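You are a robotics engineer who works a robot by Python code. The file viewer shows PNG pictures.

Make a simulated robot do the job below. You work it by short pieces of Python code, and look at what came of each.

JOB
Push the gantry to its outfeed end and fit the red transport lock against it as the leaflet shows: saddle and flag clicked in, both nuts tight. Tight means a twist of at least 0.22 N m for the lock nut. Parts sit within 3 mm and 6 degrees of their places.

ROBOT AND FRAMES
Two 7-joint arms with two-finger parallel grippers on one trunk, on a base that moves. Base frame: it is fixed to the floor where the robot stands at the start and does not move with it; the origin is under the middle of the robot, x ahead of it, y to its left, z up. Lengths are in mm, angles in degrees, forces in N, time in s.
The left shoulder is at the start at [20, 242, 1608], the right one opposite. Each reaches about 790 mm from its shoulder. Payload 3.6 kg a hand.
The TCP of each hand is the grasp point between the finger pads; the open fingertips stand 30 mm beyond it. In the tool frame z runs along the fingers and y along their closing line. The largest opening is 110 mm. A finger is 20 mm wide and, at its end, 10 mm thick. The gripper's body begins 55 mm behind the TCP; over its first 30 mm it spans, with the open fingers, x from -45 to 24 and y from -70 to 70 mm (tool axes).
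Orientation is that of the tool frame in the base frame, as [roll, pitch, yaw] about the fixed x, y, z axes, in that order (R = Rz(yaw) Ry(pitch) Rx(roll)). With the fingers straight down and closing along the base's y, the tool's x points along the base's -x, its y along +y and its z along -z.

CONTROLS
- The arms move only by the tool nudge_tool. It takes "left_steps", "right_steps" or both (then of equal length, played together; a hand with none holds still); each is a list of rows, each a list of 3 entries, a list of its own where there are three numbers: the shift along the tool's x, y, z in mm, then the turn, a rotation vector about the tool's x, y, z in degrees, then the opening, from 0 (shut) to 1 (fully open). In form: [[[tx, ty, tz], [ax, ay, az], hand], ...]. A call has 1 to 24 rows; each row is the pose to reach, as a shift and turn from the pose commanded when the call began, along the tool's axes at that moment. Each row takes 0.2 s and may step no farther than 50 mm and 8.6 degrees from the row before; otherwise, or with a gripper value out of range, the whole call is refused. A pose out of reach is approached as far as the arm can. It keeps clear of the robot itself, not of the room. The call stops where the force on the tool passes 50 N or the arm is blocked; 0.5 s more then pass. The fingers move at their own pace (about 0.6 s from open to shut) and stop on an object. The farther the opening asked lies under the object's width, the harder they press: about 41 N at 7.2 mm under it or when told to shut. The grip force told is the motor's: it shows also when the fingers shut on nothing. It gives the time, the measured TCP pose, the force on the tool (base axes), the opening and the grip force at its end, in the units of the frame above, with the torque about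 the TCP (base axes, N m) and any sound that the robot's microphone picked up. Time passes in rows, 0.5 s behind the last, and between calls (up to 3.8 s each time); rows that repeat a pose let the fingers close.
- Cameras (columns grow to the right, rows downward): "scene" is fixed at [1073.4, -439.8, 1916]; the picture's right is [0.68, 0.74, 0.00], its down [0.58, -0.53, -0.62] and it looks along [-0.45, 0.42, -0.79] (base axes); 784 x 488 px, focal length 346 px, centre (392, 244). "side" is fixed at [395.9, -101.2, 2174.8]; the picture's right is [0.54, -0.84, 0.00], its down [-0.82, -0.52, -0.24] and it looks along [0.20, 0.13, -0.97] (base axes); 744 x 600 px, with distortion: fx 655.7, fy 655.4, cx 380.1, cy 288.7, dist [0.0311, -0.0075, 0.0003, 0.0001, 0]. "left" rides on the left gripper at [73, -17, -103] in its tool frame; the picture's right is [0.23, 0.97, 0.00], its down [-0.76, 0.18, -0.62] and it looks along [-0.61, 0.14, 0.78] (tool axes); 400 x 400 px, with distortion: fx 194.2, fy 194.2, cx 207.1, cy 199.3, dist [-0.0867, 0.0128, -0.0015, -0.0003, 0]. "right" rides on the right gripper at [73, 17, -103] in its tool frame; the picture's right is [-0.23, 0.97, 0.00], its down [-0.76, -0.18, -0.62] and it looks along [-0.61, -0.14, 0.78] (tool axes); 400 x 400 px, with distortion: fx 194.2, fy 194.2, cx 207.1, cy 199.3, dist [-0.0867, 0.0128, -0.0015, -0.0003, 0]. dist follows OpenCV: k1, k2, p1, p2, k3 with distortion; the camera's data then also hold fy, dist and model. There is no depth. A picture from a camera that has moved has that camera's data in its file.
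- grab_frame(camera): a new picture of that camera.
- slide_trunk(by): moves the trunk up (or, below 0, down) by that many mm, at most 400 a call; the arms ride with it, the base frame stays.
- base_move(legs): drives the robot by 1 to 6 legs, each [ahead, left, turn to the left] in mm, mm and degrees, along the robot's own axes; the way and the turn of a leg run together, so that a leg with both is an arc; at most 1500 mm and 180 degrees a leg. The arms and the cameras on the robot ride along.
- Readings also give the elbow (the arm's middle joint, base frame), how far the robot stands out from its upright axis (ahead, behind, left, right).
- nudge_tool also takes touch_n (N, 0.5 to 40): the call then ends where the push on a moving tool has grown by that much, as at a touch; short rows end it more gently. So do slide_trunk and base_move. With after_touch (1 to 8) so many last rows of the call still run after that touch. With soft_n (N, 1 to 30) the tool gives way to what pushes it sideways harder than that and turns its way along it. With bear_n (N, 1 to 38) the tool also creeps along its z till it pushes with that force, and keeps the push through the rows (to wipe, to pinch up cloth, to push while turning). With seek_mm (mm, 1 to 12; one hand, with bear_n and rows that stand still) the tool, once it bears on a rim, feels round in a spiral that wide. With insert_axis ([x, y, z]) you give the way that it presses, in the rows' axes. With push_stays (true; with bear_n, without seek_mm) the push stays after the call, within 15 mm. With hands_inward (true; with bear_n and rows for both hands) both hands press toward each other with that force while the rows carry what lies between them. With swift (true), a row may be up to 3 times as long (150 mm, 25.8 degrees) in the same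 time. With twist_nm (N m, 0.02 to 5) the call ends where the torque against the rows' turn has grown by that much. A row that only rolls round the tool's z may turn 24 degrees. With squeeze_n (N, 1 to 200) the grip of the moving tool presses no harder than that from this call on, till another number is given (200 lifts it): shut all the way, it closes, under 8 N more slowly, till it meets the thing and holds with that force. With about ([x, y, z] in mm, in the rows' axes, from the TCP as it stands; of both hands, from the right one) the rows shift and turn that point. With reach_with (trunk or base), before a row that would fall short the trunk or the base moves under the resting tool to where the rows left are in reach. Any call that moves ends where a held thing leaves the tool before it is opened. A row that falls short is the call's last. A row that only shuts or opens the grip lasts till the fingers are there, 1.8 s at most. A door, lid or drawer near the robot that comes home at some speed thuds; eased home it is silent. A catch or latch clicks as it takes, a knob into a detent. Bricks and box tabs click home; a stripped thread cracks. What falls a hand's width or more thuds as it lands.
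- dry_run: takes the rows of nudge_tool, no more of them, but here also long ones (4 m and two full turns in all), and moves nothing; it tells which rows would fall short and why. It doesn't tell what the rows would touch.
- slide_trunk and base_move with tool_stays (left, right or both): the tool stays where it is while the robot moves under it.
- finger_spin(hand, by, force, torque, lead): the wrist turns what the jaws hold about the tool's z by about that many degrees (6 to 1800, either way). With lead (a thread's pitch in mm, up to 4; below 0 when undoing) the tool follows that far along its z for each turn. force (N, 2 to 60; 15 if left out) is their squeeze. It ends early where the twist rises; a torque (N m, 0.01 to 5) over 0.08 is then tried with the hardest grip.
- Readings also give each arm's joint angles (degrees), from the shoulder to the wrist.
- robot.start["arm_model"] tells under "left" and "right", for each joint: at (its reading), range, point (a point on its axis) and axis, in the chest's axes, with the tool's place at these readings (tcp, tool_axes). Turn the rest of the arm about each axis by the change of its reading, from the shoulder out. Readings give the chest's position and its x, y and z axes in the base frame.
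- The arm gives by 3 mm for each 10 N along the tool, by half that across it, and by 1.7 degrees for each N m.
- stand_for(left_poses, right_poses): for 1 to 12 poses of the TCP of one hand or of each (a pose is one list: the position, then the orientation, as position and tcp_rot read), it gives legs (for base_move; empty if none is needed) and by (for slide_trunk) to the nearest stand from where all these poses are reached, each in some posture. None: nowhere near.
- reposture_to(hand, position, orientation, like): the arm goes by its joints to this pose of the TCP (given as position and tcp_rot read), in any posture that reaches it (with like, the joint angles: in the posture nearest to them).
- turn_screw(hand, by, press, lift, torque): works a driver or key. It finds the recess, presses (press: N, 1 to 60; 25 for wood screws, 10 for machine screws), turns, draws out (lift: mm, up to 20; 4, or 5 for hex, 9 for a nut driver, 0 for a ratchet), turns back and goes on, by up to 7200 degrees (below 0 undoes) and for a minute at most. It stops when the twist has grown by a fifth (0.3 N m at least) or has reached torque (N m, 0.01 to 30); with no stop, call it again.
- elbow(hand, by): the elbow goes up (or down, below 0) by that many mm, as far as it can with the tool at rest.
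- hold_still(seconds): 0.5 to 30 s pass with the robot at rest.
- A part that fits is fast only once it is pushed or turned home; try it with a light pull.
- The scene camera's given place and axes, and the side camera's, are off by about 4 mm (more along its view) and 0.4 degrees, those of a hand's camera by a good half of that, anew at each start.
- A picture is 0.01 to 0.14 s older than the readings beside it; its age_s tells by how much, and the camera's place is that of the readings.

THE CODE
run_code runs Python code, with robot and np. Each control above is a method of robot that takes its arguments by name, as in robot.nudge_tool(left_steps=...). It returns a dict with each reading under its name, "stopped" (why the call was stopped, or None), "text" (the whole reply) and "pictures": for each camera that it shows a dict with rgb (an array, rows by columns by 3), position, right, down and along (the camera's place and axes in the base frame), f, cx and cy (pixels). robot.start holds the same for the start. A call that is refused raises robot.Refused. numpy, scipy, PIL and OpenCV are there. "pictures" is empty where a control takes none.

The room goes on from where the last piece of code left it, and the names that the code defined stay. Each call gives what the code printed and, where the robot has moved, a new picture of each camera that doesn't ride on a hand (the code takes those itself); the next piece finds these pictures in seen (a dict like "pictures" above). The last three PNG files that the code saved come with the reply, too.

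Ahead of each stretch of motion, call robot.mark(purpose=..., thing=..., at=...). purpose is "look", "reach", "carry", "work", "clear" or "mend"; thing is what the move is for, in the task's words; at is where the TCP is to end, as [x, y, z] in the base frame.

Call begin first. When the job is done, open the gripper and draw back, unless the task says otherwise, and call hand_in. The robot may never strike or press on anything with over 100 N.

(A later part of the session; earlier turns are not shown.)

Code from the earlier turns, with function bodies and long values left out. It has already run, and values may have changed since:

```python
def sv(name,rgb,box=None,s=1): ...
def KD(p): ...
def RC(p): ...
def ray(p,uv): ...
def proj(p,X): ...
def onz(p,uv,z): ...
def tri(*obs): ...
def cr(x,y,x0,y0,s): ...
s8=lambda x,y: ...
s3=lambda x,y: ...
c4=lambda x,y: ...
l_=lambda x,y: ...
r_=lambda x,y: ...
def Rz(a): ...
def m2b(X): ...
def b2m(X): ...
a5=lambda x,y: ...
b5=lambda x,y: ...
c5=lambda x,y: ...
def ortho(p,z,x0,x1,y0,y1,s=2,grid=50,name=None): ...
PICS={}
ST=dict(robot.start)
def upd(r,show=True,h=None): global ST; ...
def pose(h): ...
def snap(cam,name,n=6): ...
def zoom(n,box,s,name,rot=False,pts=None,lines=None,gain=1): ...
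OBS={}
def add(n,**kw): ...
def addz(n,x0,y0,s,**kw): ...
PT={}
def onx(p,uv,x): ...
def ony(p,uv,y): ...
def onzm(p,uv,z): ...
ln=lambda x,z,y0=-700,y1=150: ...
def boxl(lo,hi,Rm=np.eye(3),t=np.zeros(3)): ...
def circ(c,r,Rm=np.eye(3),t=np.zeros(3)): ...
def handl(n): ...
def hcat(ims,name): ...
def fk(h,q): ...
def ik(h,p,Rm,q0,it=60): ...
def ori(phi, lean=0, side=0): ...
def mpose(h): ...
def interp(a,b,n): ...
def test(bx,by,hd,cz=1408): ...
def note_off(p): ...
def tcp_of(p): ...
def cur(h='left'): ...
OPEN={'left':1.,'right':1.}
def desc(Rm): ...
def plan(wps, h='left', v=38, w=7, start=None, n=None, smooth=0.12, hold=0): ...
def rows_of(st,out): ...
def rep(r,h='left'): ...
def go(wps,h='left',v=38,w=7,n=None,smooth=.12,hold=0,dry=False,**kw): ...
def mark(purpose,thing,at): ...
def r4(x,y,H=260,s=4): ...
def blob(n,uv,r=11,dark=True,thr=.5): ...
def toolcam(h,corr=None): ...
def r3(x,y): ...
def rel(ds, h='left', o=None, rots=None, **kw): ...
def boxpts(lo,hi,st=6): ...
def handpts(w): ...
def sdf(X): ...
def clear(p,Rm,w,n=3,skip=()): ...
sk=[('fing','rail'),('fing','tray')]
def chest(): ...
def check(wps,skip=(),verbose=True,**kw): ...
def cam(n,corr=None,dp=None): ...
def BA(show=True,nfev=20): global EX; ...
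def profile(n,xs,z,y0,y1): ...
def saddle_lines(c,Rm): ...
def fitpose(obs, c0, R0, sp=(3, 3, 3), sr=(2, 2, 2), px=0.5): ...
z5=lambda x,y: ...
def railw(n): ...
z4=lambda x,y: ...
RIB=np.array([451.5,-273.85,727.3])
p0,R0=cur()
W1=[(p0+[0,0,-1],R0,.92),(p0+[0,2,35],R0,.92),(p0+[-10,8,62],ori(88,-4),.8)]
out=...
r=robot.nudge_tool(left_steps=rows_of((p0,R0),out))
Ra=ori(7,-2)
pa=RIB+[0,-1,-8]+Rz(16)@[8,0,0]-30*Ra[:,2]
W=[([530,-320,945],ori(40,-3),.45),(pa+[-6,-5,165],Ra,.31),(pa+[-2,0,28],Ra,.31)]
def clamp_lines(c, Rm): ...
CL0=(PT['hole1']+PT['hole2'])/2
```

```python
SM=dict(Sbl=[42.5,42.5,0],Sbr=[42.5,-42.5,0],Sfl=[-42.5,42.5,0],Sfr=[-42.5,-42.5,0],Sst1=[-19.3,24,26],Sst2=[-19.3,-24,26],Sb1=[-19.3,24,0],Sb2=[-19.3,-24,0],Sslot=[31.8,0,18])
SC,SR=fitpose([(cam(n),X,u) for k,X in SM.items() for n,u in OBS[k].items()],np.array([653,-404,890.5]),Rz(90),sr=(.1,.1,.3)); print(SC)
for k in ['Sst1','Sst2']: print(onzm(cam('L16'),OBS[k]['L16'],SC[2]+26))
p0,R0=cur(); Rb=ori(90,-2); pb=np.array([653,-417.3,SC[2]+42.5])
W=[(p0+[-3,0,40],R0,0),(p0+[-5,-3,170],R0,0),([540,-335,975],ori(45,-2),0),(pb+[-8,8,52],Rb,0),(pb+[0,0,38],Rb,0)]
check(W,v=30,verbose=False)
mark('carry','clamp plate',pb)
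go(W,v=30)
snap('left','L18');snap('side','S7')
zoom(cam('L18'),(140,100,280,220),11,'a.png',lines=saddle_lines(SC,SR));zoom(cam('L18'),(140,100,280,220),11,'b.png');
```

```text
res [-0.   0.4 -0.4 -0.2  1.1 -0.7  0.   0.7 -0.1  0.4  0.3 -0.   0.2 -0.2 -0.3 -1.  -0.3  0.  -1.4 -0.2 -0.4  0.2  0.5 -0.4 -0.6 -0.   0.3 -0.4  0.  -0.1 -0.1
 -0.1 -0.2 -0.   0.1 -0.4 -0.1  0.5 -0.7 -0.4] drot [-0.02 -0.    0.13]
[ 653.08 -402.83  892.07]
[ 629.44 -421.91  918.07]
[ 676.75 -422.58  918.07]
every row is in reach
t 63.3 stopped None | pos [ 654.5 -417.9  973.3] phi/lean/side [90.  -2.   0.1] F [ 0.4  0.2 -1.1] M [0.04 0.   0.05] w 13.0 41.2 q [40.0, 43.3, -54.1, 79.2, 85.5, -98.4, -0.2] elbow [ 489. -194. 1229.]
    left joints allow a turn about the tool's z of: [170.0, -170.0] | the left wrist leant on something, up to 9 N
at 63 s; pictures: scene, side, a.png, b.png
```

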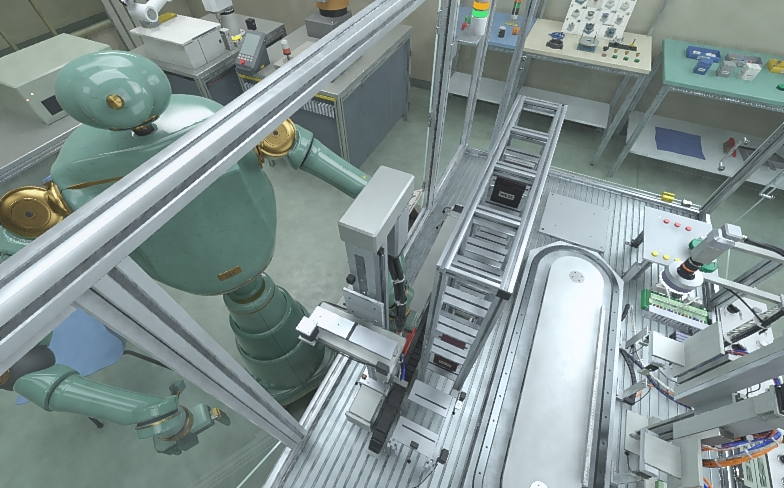

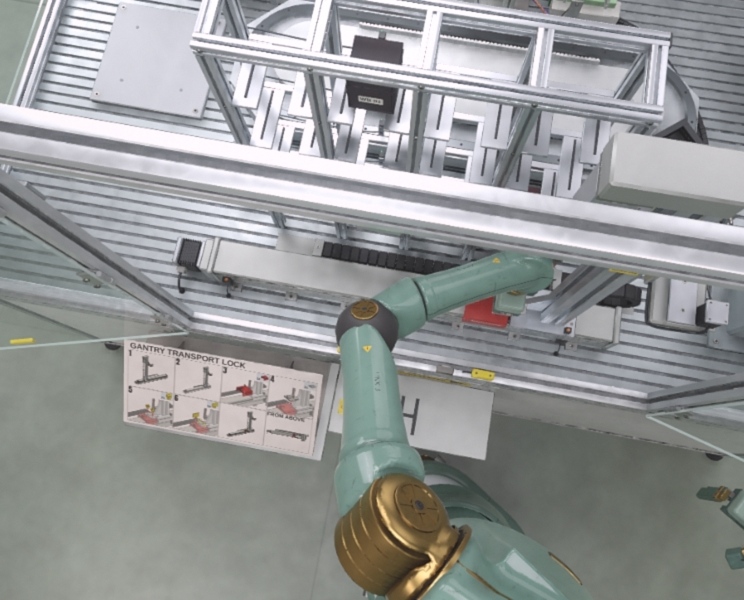

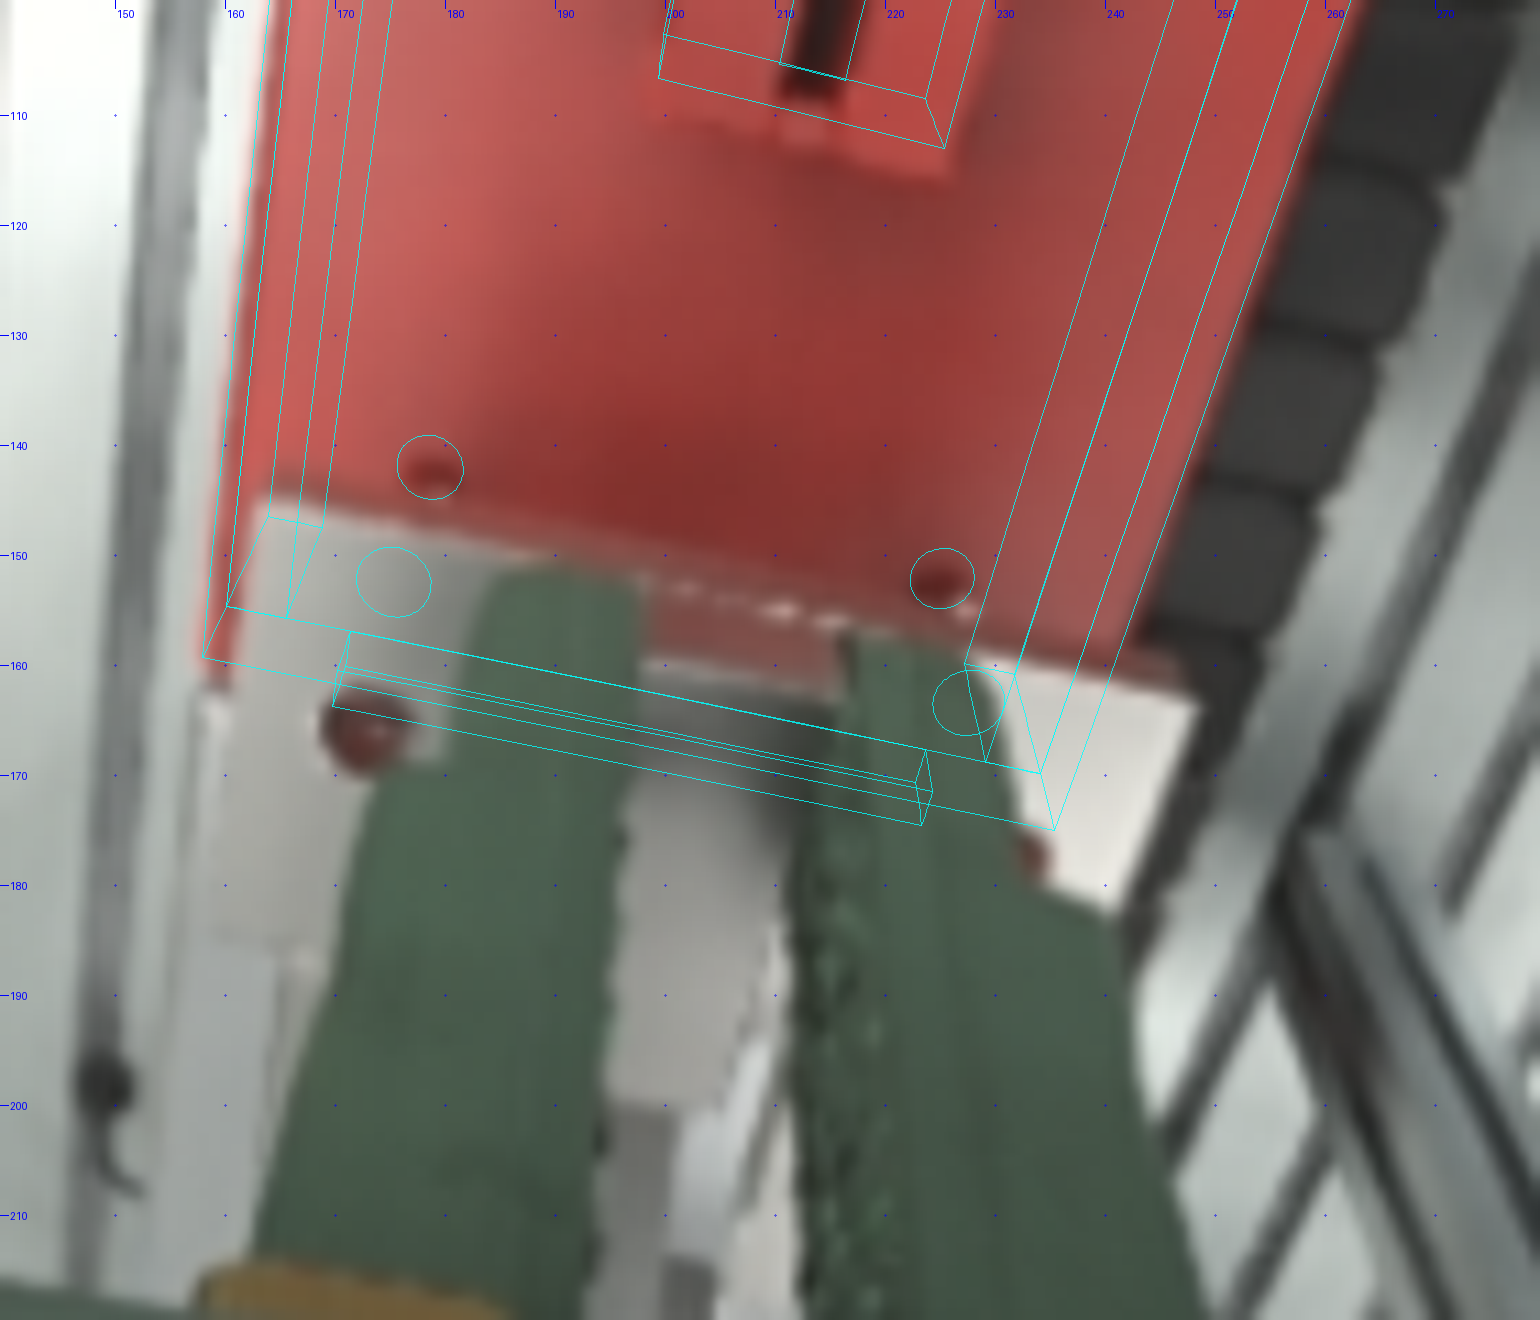

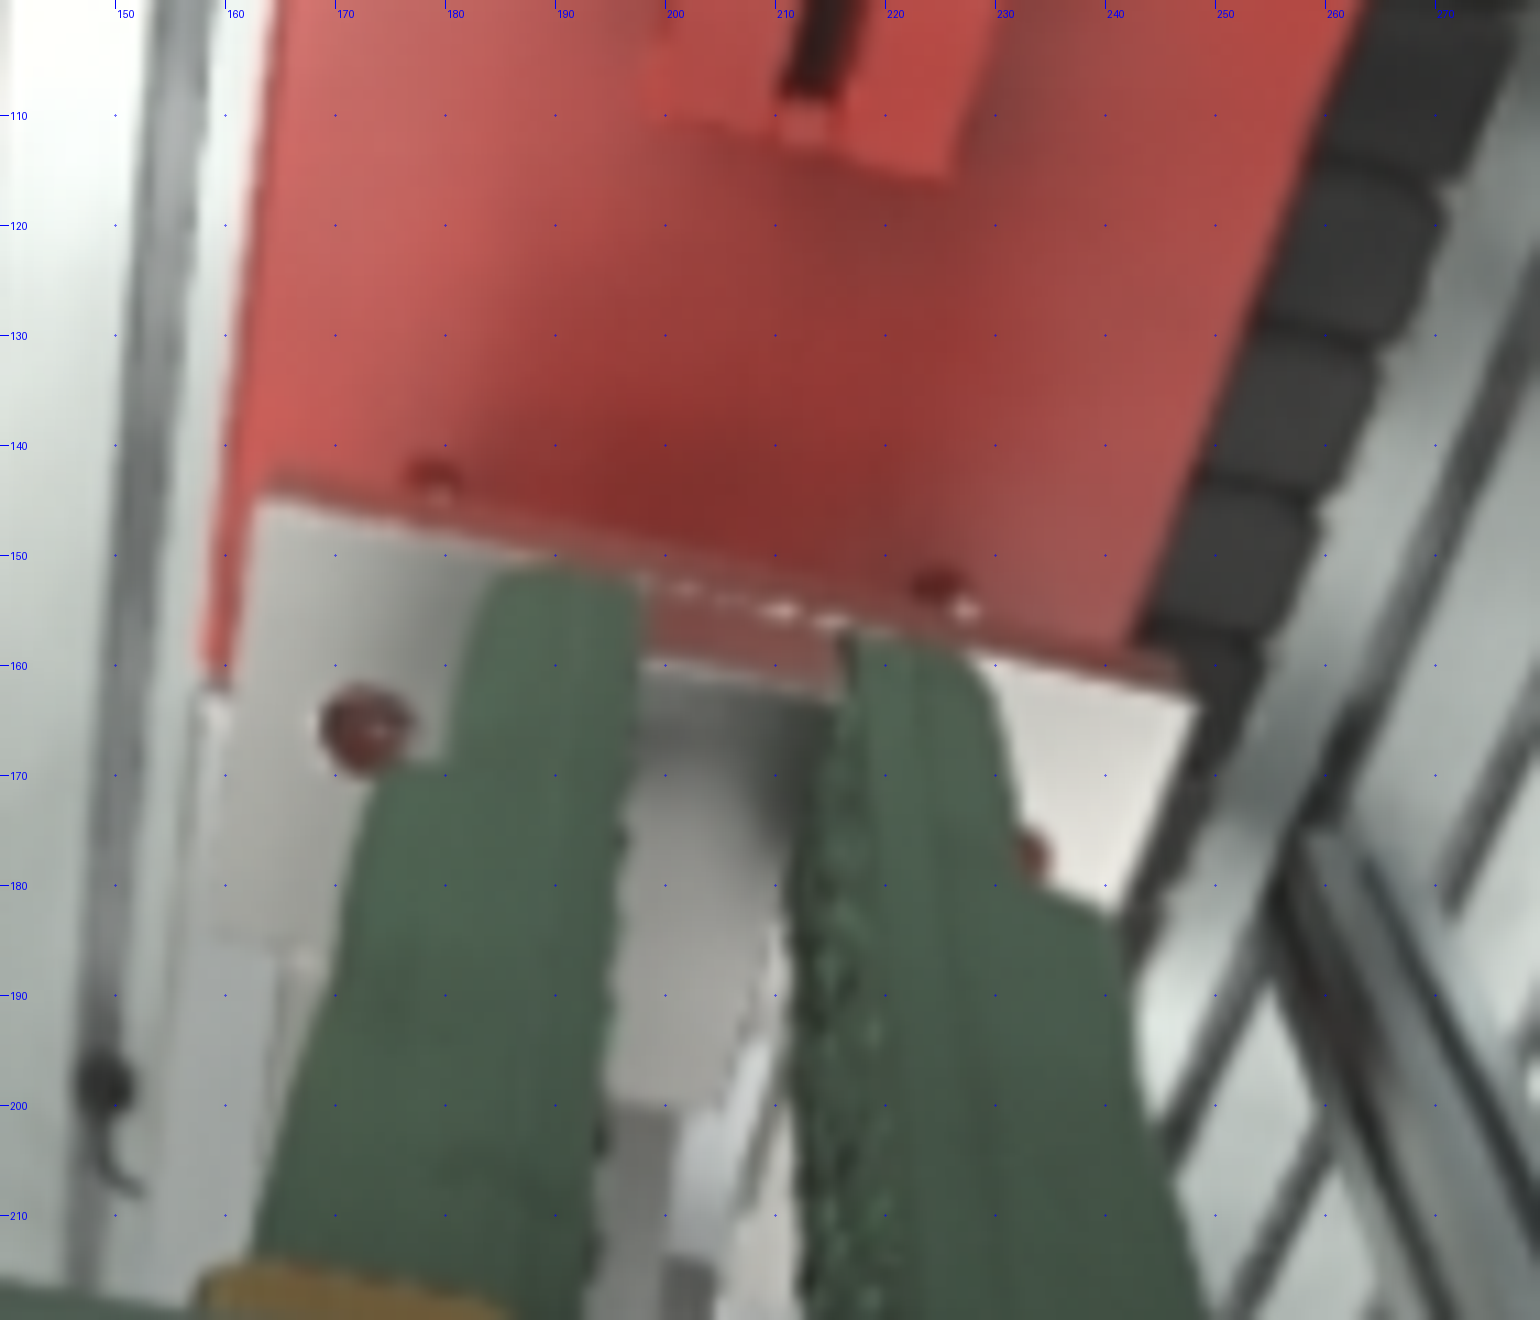

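```python
TR=-456.5
def shifted(n,d):
    c=dict(cam(n)); c['position']=c['position']+m2b([0,d,0]); return c
s0=shifted('scene0',TR)
snap('scene','C7')
t,Rm=tcp_of(PICS['L18'])
LL=[np.array([[688,-479,z] for z in np.linspace(915,1400,6)])]+[np.array([[683,-479,z],[693,-479,z]]) for z in (1000,1100,1200,1300)]
hcat([zoom(s0,(450,110,490,240),9,None,lines=LL),zoom(cam('C2'),(375,250,425,390),8,None,lines=LL),zoom(cam('C7'),(350,250,425,390),8,None,lines=circ([0,0,-190],45,Rm,t))],'a.png')
zoom(cam('S7'),(450,225,600,330),10,'b.png',lines=LL+circ([0,0,-190],45,Rm,t))
z11=lambda x,y:cr(x,y,140,100,11)
zoom(cam('L18'),(150,55,290,175),10,'c.png');
```

```text
at 63 s; pictures: a.png, b.png, c.png
```

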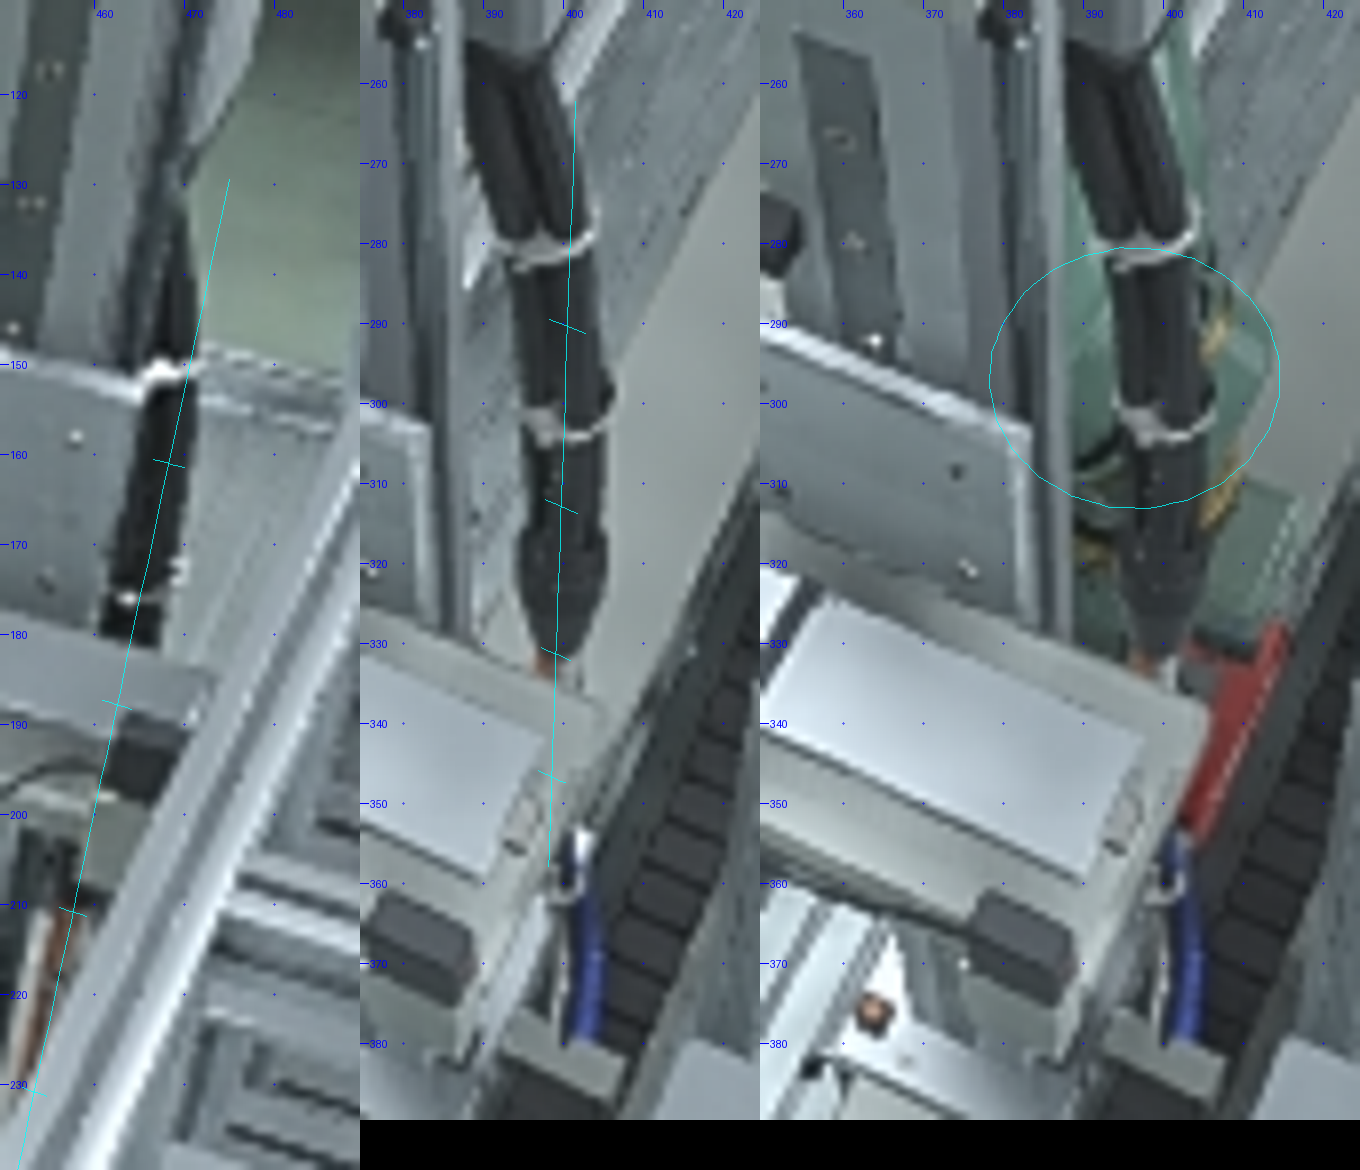

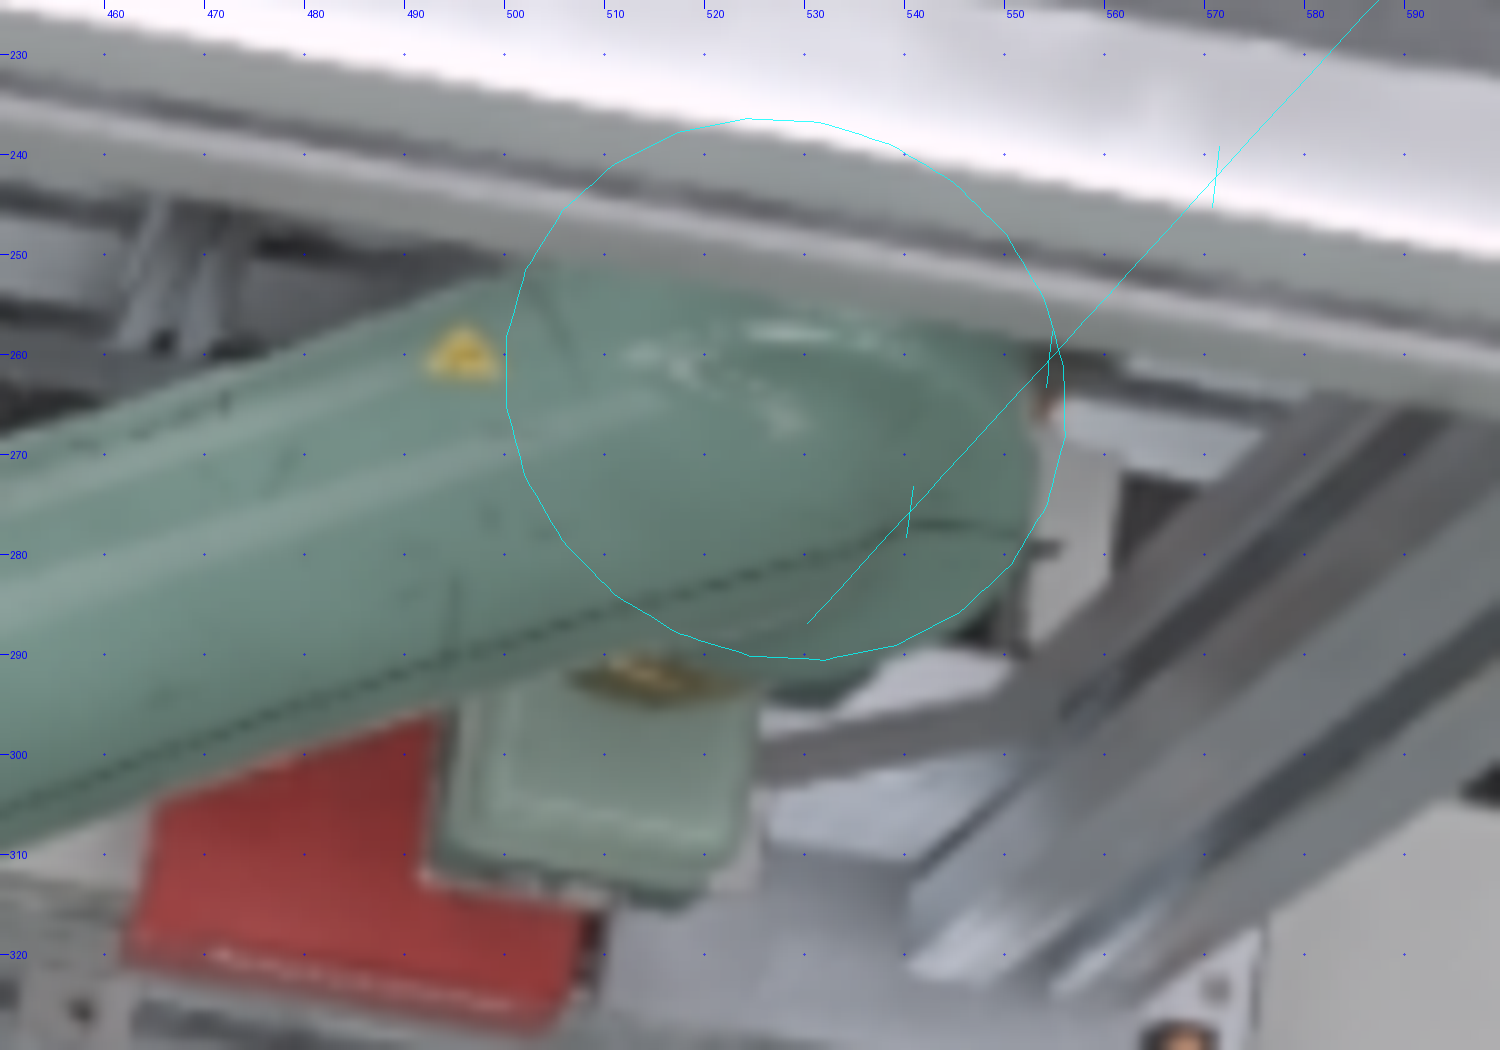

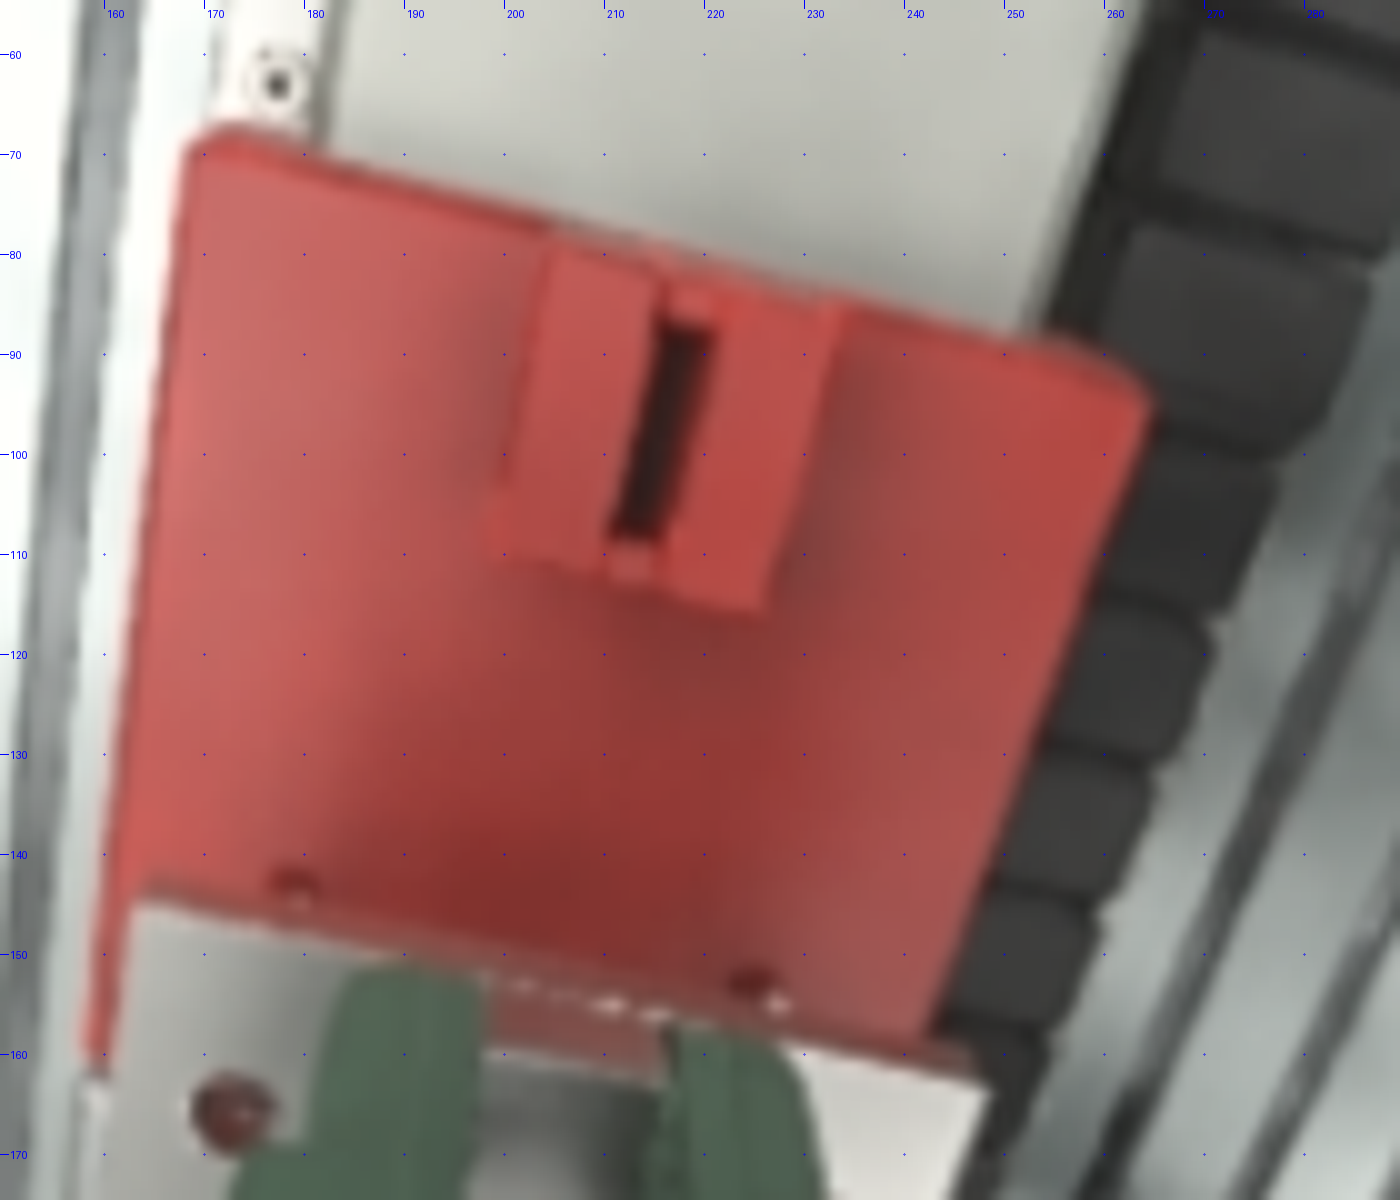

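```python
c=cam('L18'); z10=lambda x,y:cr(x,y,150,55,10)
so=[(c,SM['Sbl'],z10(183,145)),(c,SM['Sbr'],z10(1162,398)),(c,SM['Sslot'],z10(662,434)),(c,SM['Sfl'],z10(78,1066)),(c,SM['Sb1'],z10(293,893)),(c,SM['Sb2'],z10(751,993))]
cs,Rs=fitpose(so,SC,SR,sp=(1.5,1.5,1.2),sr=(.1,.1,.3)); print(cs, onzm(c,z10(278,84),809.8),PT['ft4'])
st=[cs+Rs@np.array(SM[k]) for k in('Sst1','Sst2')]; print(st,[onzm(c,o[2],cs[2]) for o in so[-2:]])
co=[(c,[0,24,0],z11(367,730)),(c,[16,33.7,0],z11(256,490)),(c,[16,-33.7,0],z11(1207,705)),(c,[16,6.5,12],z11(643,655)),(c,[-19.6,6.5,12],z11(606,1098)),(c,[0,-27.5,0],z11(1053,860)),(c,[-19.6,33.7,0],z11(205,935))]
t,Rm=tcp_of(PICS['L18'])
cc,Rc=fitpose(co,np.array([t[0],-423.5,t[2]-34.8]),Rz(90),sp=(1,3,1),sr=(1,.5,1)); print(cc,t)
zoom(c,(140,100,280,220),11,'a.png',lines=saddle_lines(cs,Rs)[-4:]+clamp_lines(cc,Rc));
print('shift',(st[0]+st[1])/2-cc)
```

```text
res [-0.1 -0.3 -0.8  0.1  0.1  0.1  0.5 -0.2 -0.2 -0.1  0.6  0. ] drot [-0.   -0.   -0.03]
[ 653.38 -404.14  893.27] [ 608.23 -358.78  809.8 ] [ 608.11 -357.72  809.85]
[array([ 629.41, -423.47,  919.28]), array([ 677.41, -423.38,  919.28])] [array([ 629.66, -423.5 ,  893.27]), array([ 676.84, -423.5 ,  893.27])]
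res [ 0.1  0.2 -0.   0.4 -0.2 -0.5  0.4 -0.2 -5.1 -0.7  0.   1.   0.4 -0.2] drot [0.1  0.04 0.06]
[ 654.36 -423.49  941.26] [ 654.52 -417.95  973.27]
shift [ -0.95   0.07 -21.99]
at 63 s; pictures: a.png
```

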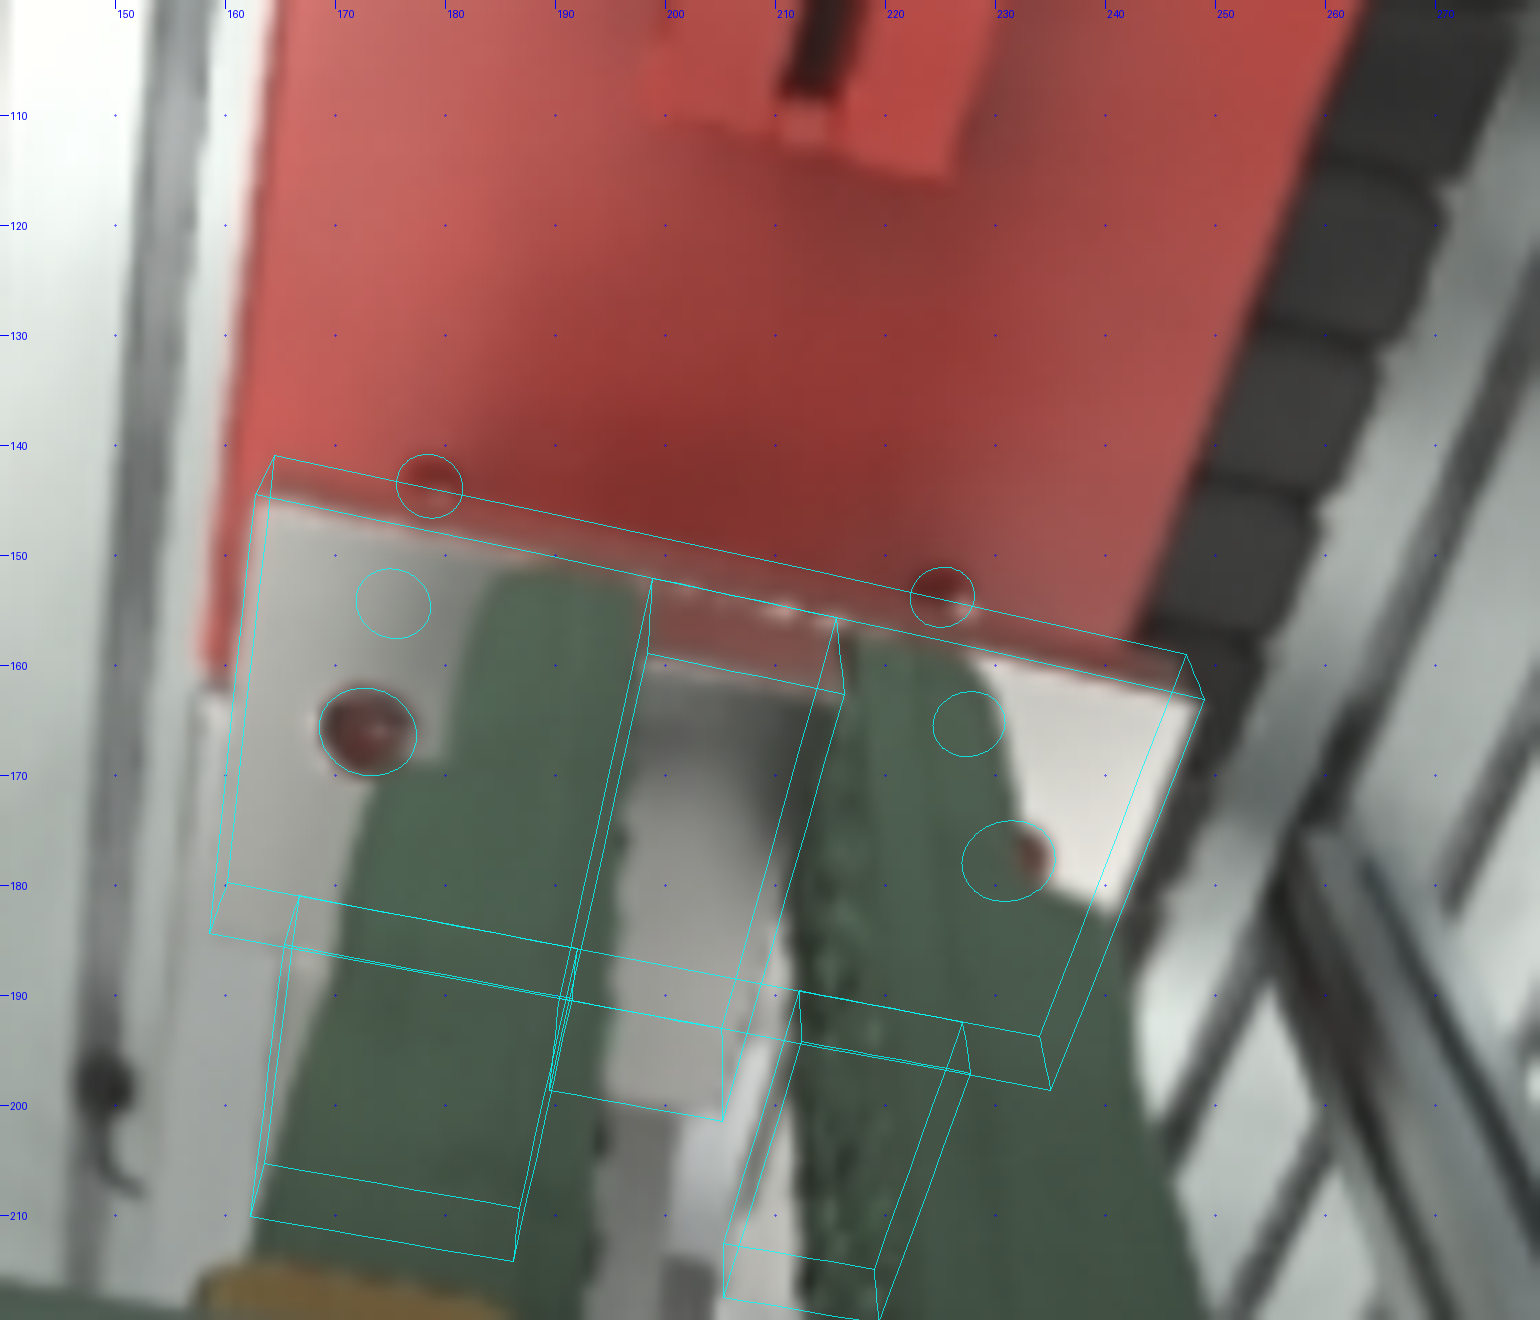

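```python
zs=[3,7,10,12.5,15,17.5,20,24,28,32,35,37.5,39.5,41.5,43.5,45]
f=lambda i:min(1,(i+1)/2)
rel([[-.95*f(i),1.5*f(i),-z] for i,z in enumerate(zs)],rots=[[-2*f(i),0,0] for i in range(len(zs))],touch_n=4)
snap('left','L19');zoom(cam('L19'),(140,90,280,220),10,'a.png');
```

```text
t 65.8 stopped stopped in row 10 (left hand): the force on the tool changed by as much as was asked; the commanded pose now lies on the row's line, as far along as the tool got | pos [ 652.3 -415.5  948.2] phi/lean/side [90.1  0.3  0.2] F [ 0.5  0.8 -1.4] M [ 0.06 -0.02  0.  ] w 12.9 41.1 q [37.4, 42.6, -53.2, 76.6, 82.8, -92.1, -4.9] elbow [ 483. -195. 1217.]
    left joints allow a turn about the tool's z of: [160.0, -180.0] | stopped in row 10 (left hand): the force on the tool changed by as much as was asked; the commanded pose now lies on the row's line, as far along as the tool got
at 66 s; pictures: scene, side, a.png
```

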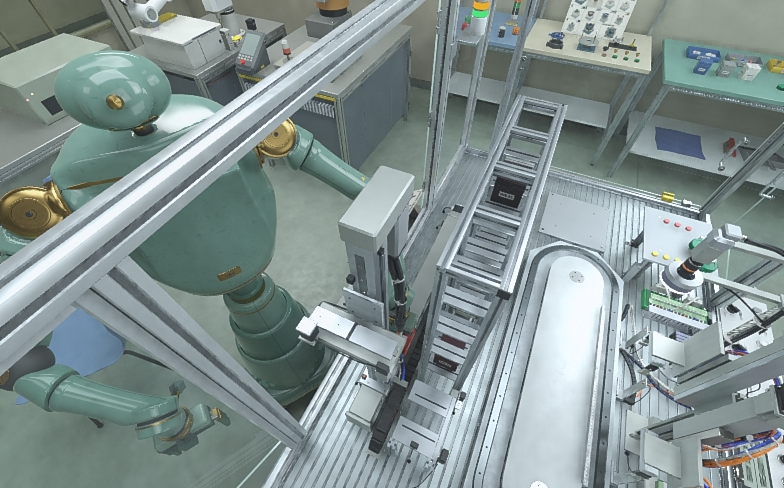

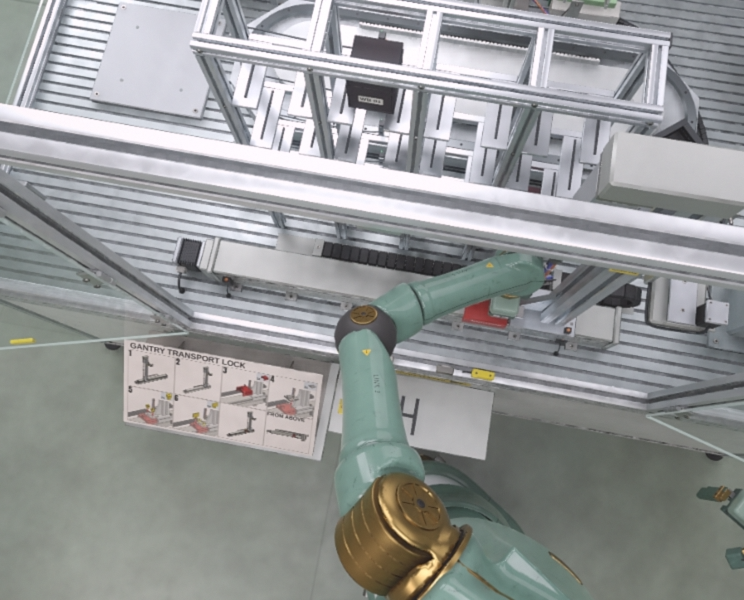

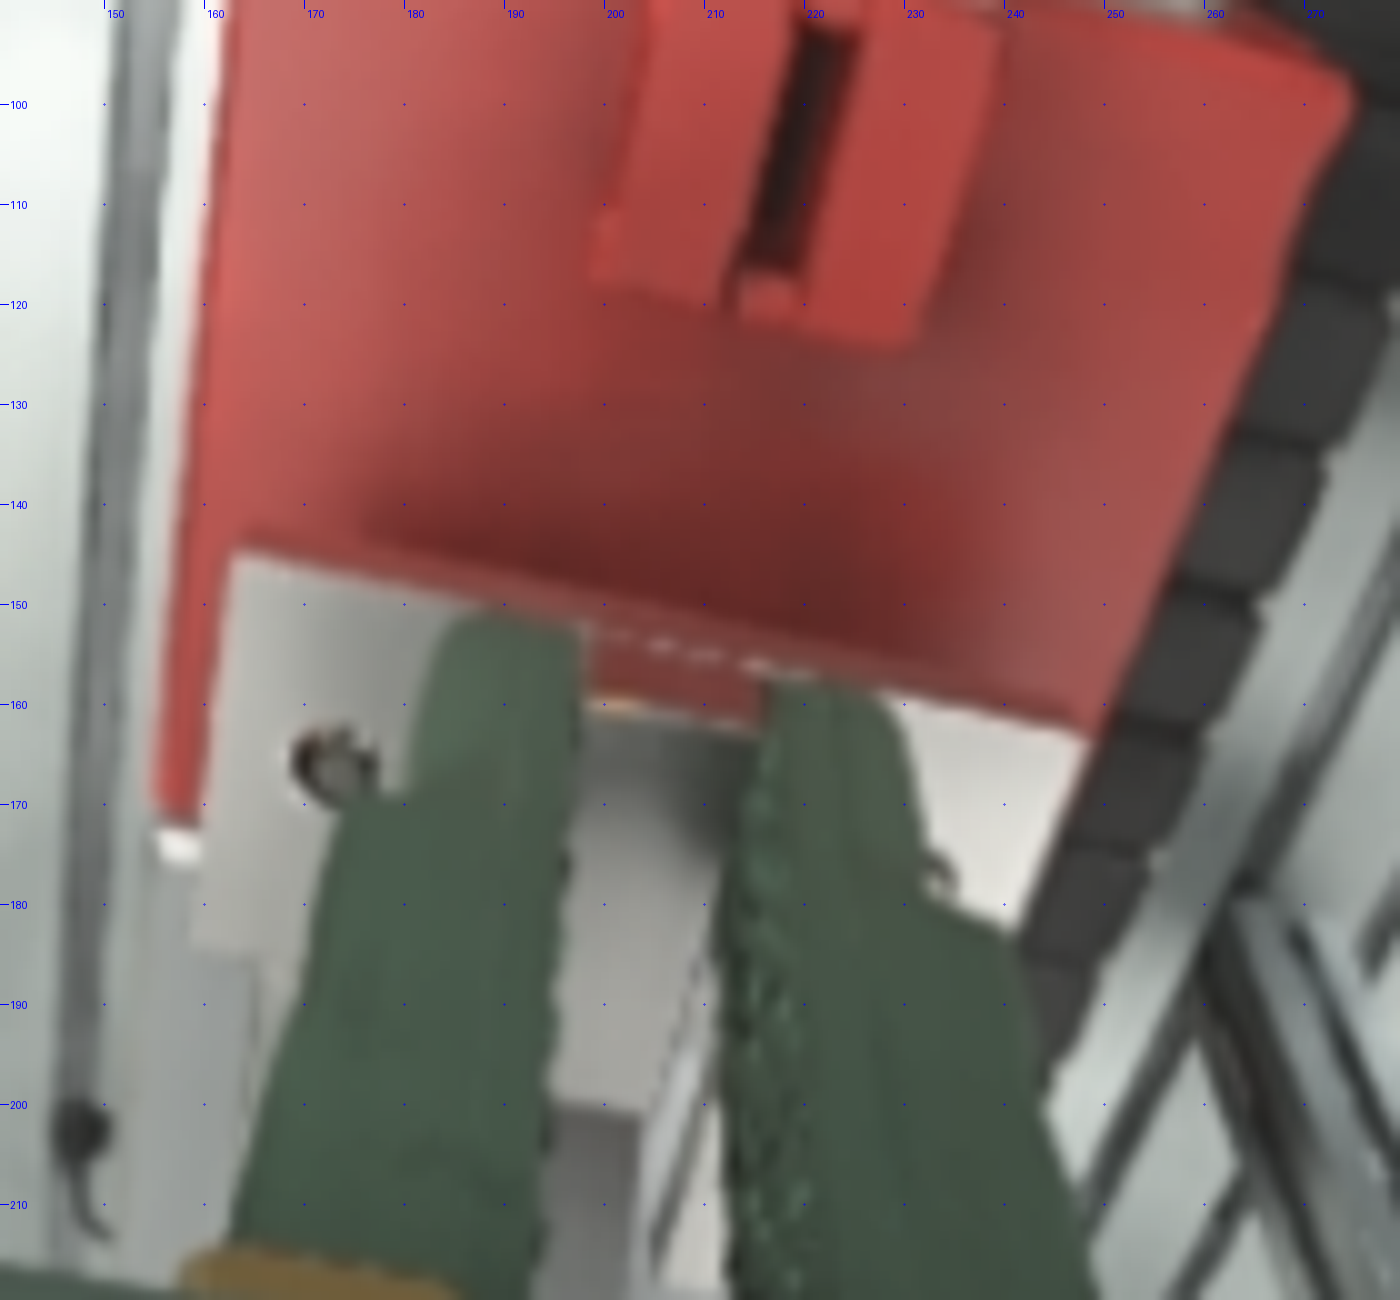

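```python
zs=[2,4.5,7,9.5,12,14,16,18,20,22]
f=lambda i:min(1,(i+1)/5)
rel([[.4*f(i),-.9*f(i),-z] for i,z in enumerate(zs)],rots=[[1*f(i),0,0] for i in range(len(zs))],touch_n=12)
snap('left','L20');zoom(cam('L20'),(140,90,280,220),10,'a.png');
```

```text
t 68.5 stopped stopped in row 10 (left hand): the force on the tool changed by as much as was asked; the commanded pose now lies on the row's line, as far along as the tool got | pos [ 652.4 -414.6  933.9] phi/lean/side [90.1 -0.7  0. ] F [-0.5  1.3  1.9] M [0.08 0.03 0.02] w 12.9 41.0 q [37.2, 40.6, -53.8, 73.1, 80.7, -90.5, -6.5] elbow [ 480. -201. 1214.]
    left joints allow a turn about the tool's z of: [160.0, -180.0] | stopped in row 10 (left hand): the force on the tool changed by as much as was asked; the commanded pose now lies on the row's line, as far along as the tool got
at 68 s; pictures: scene, side, a.png
```

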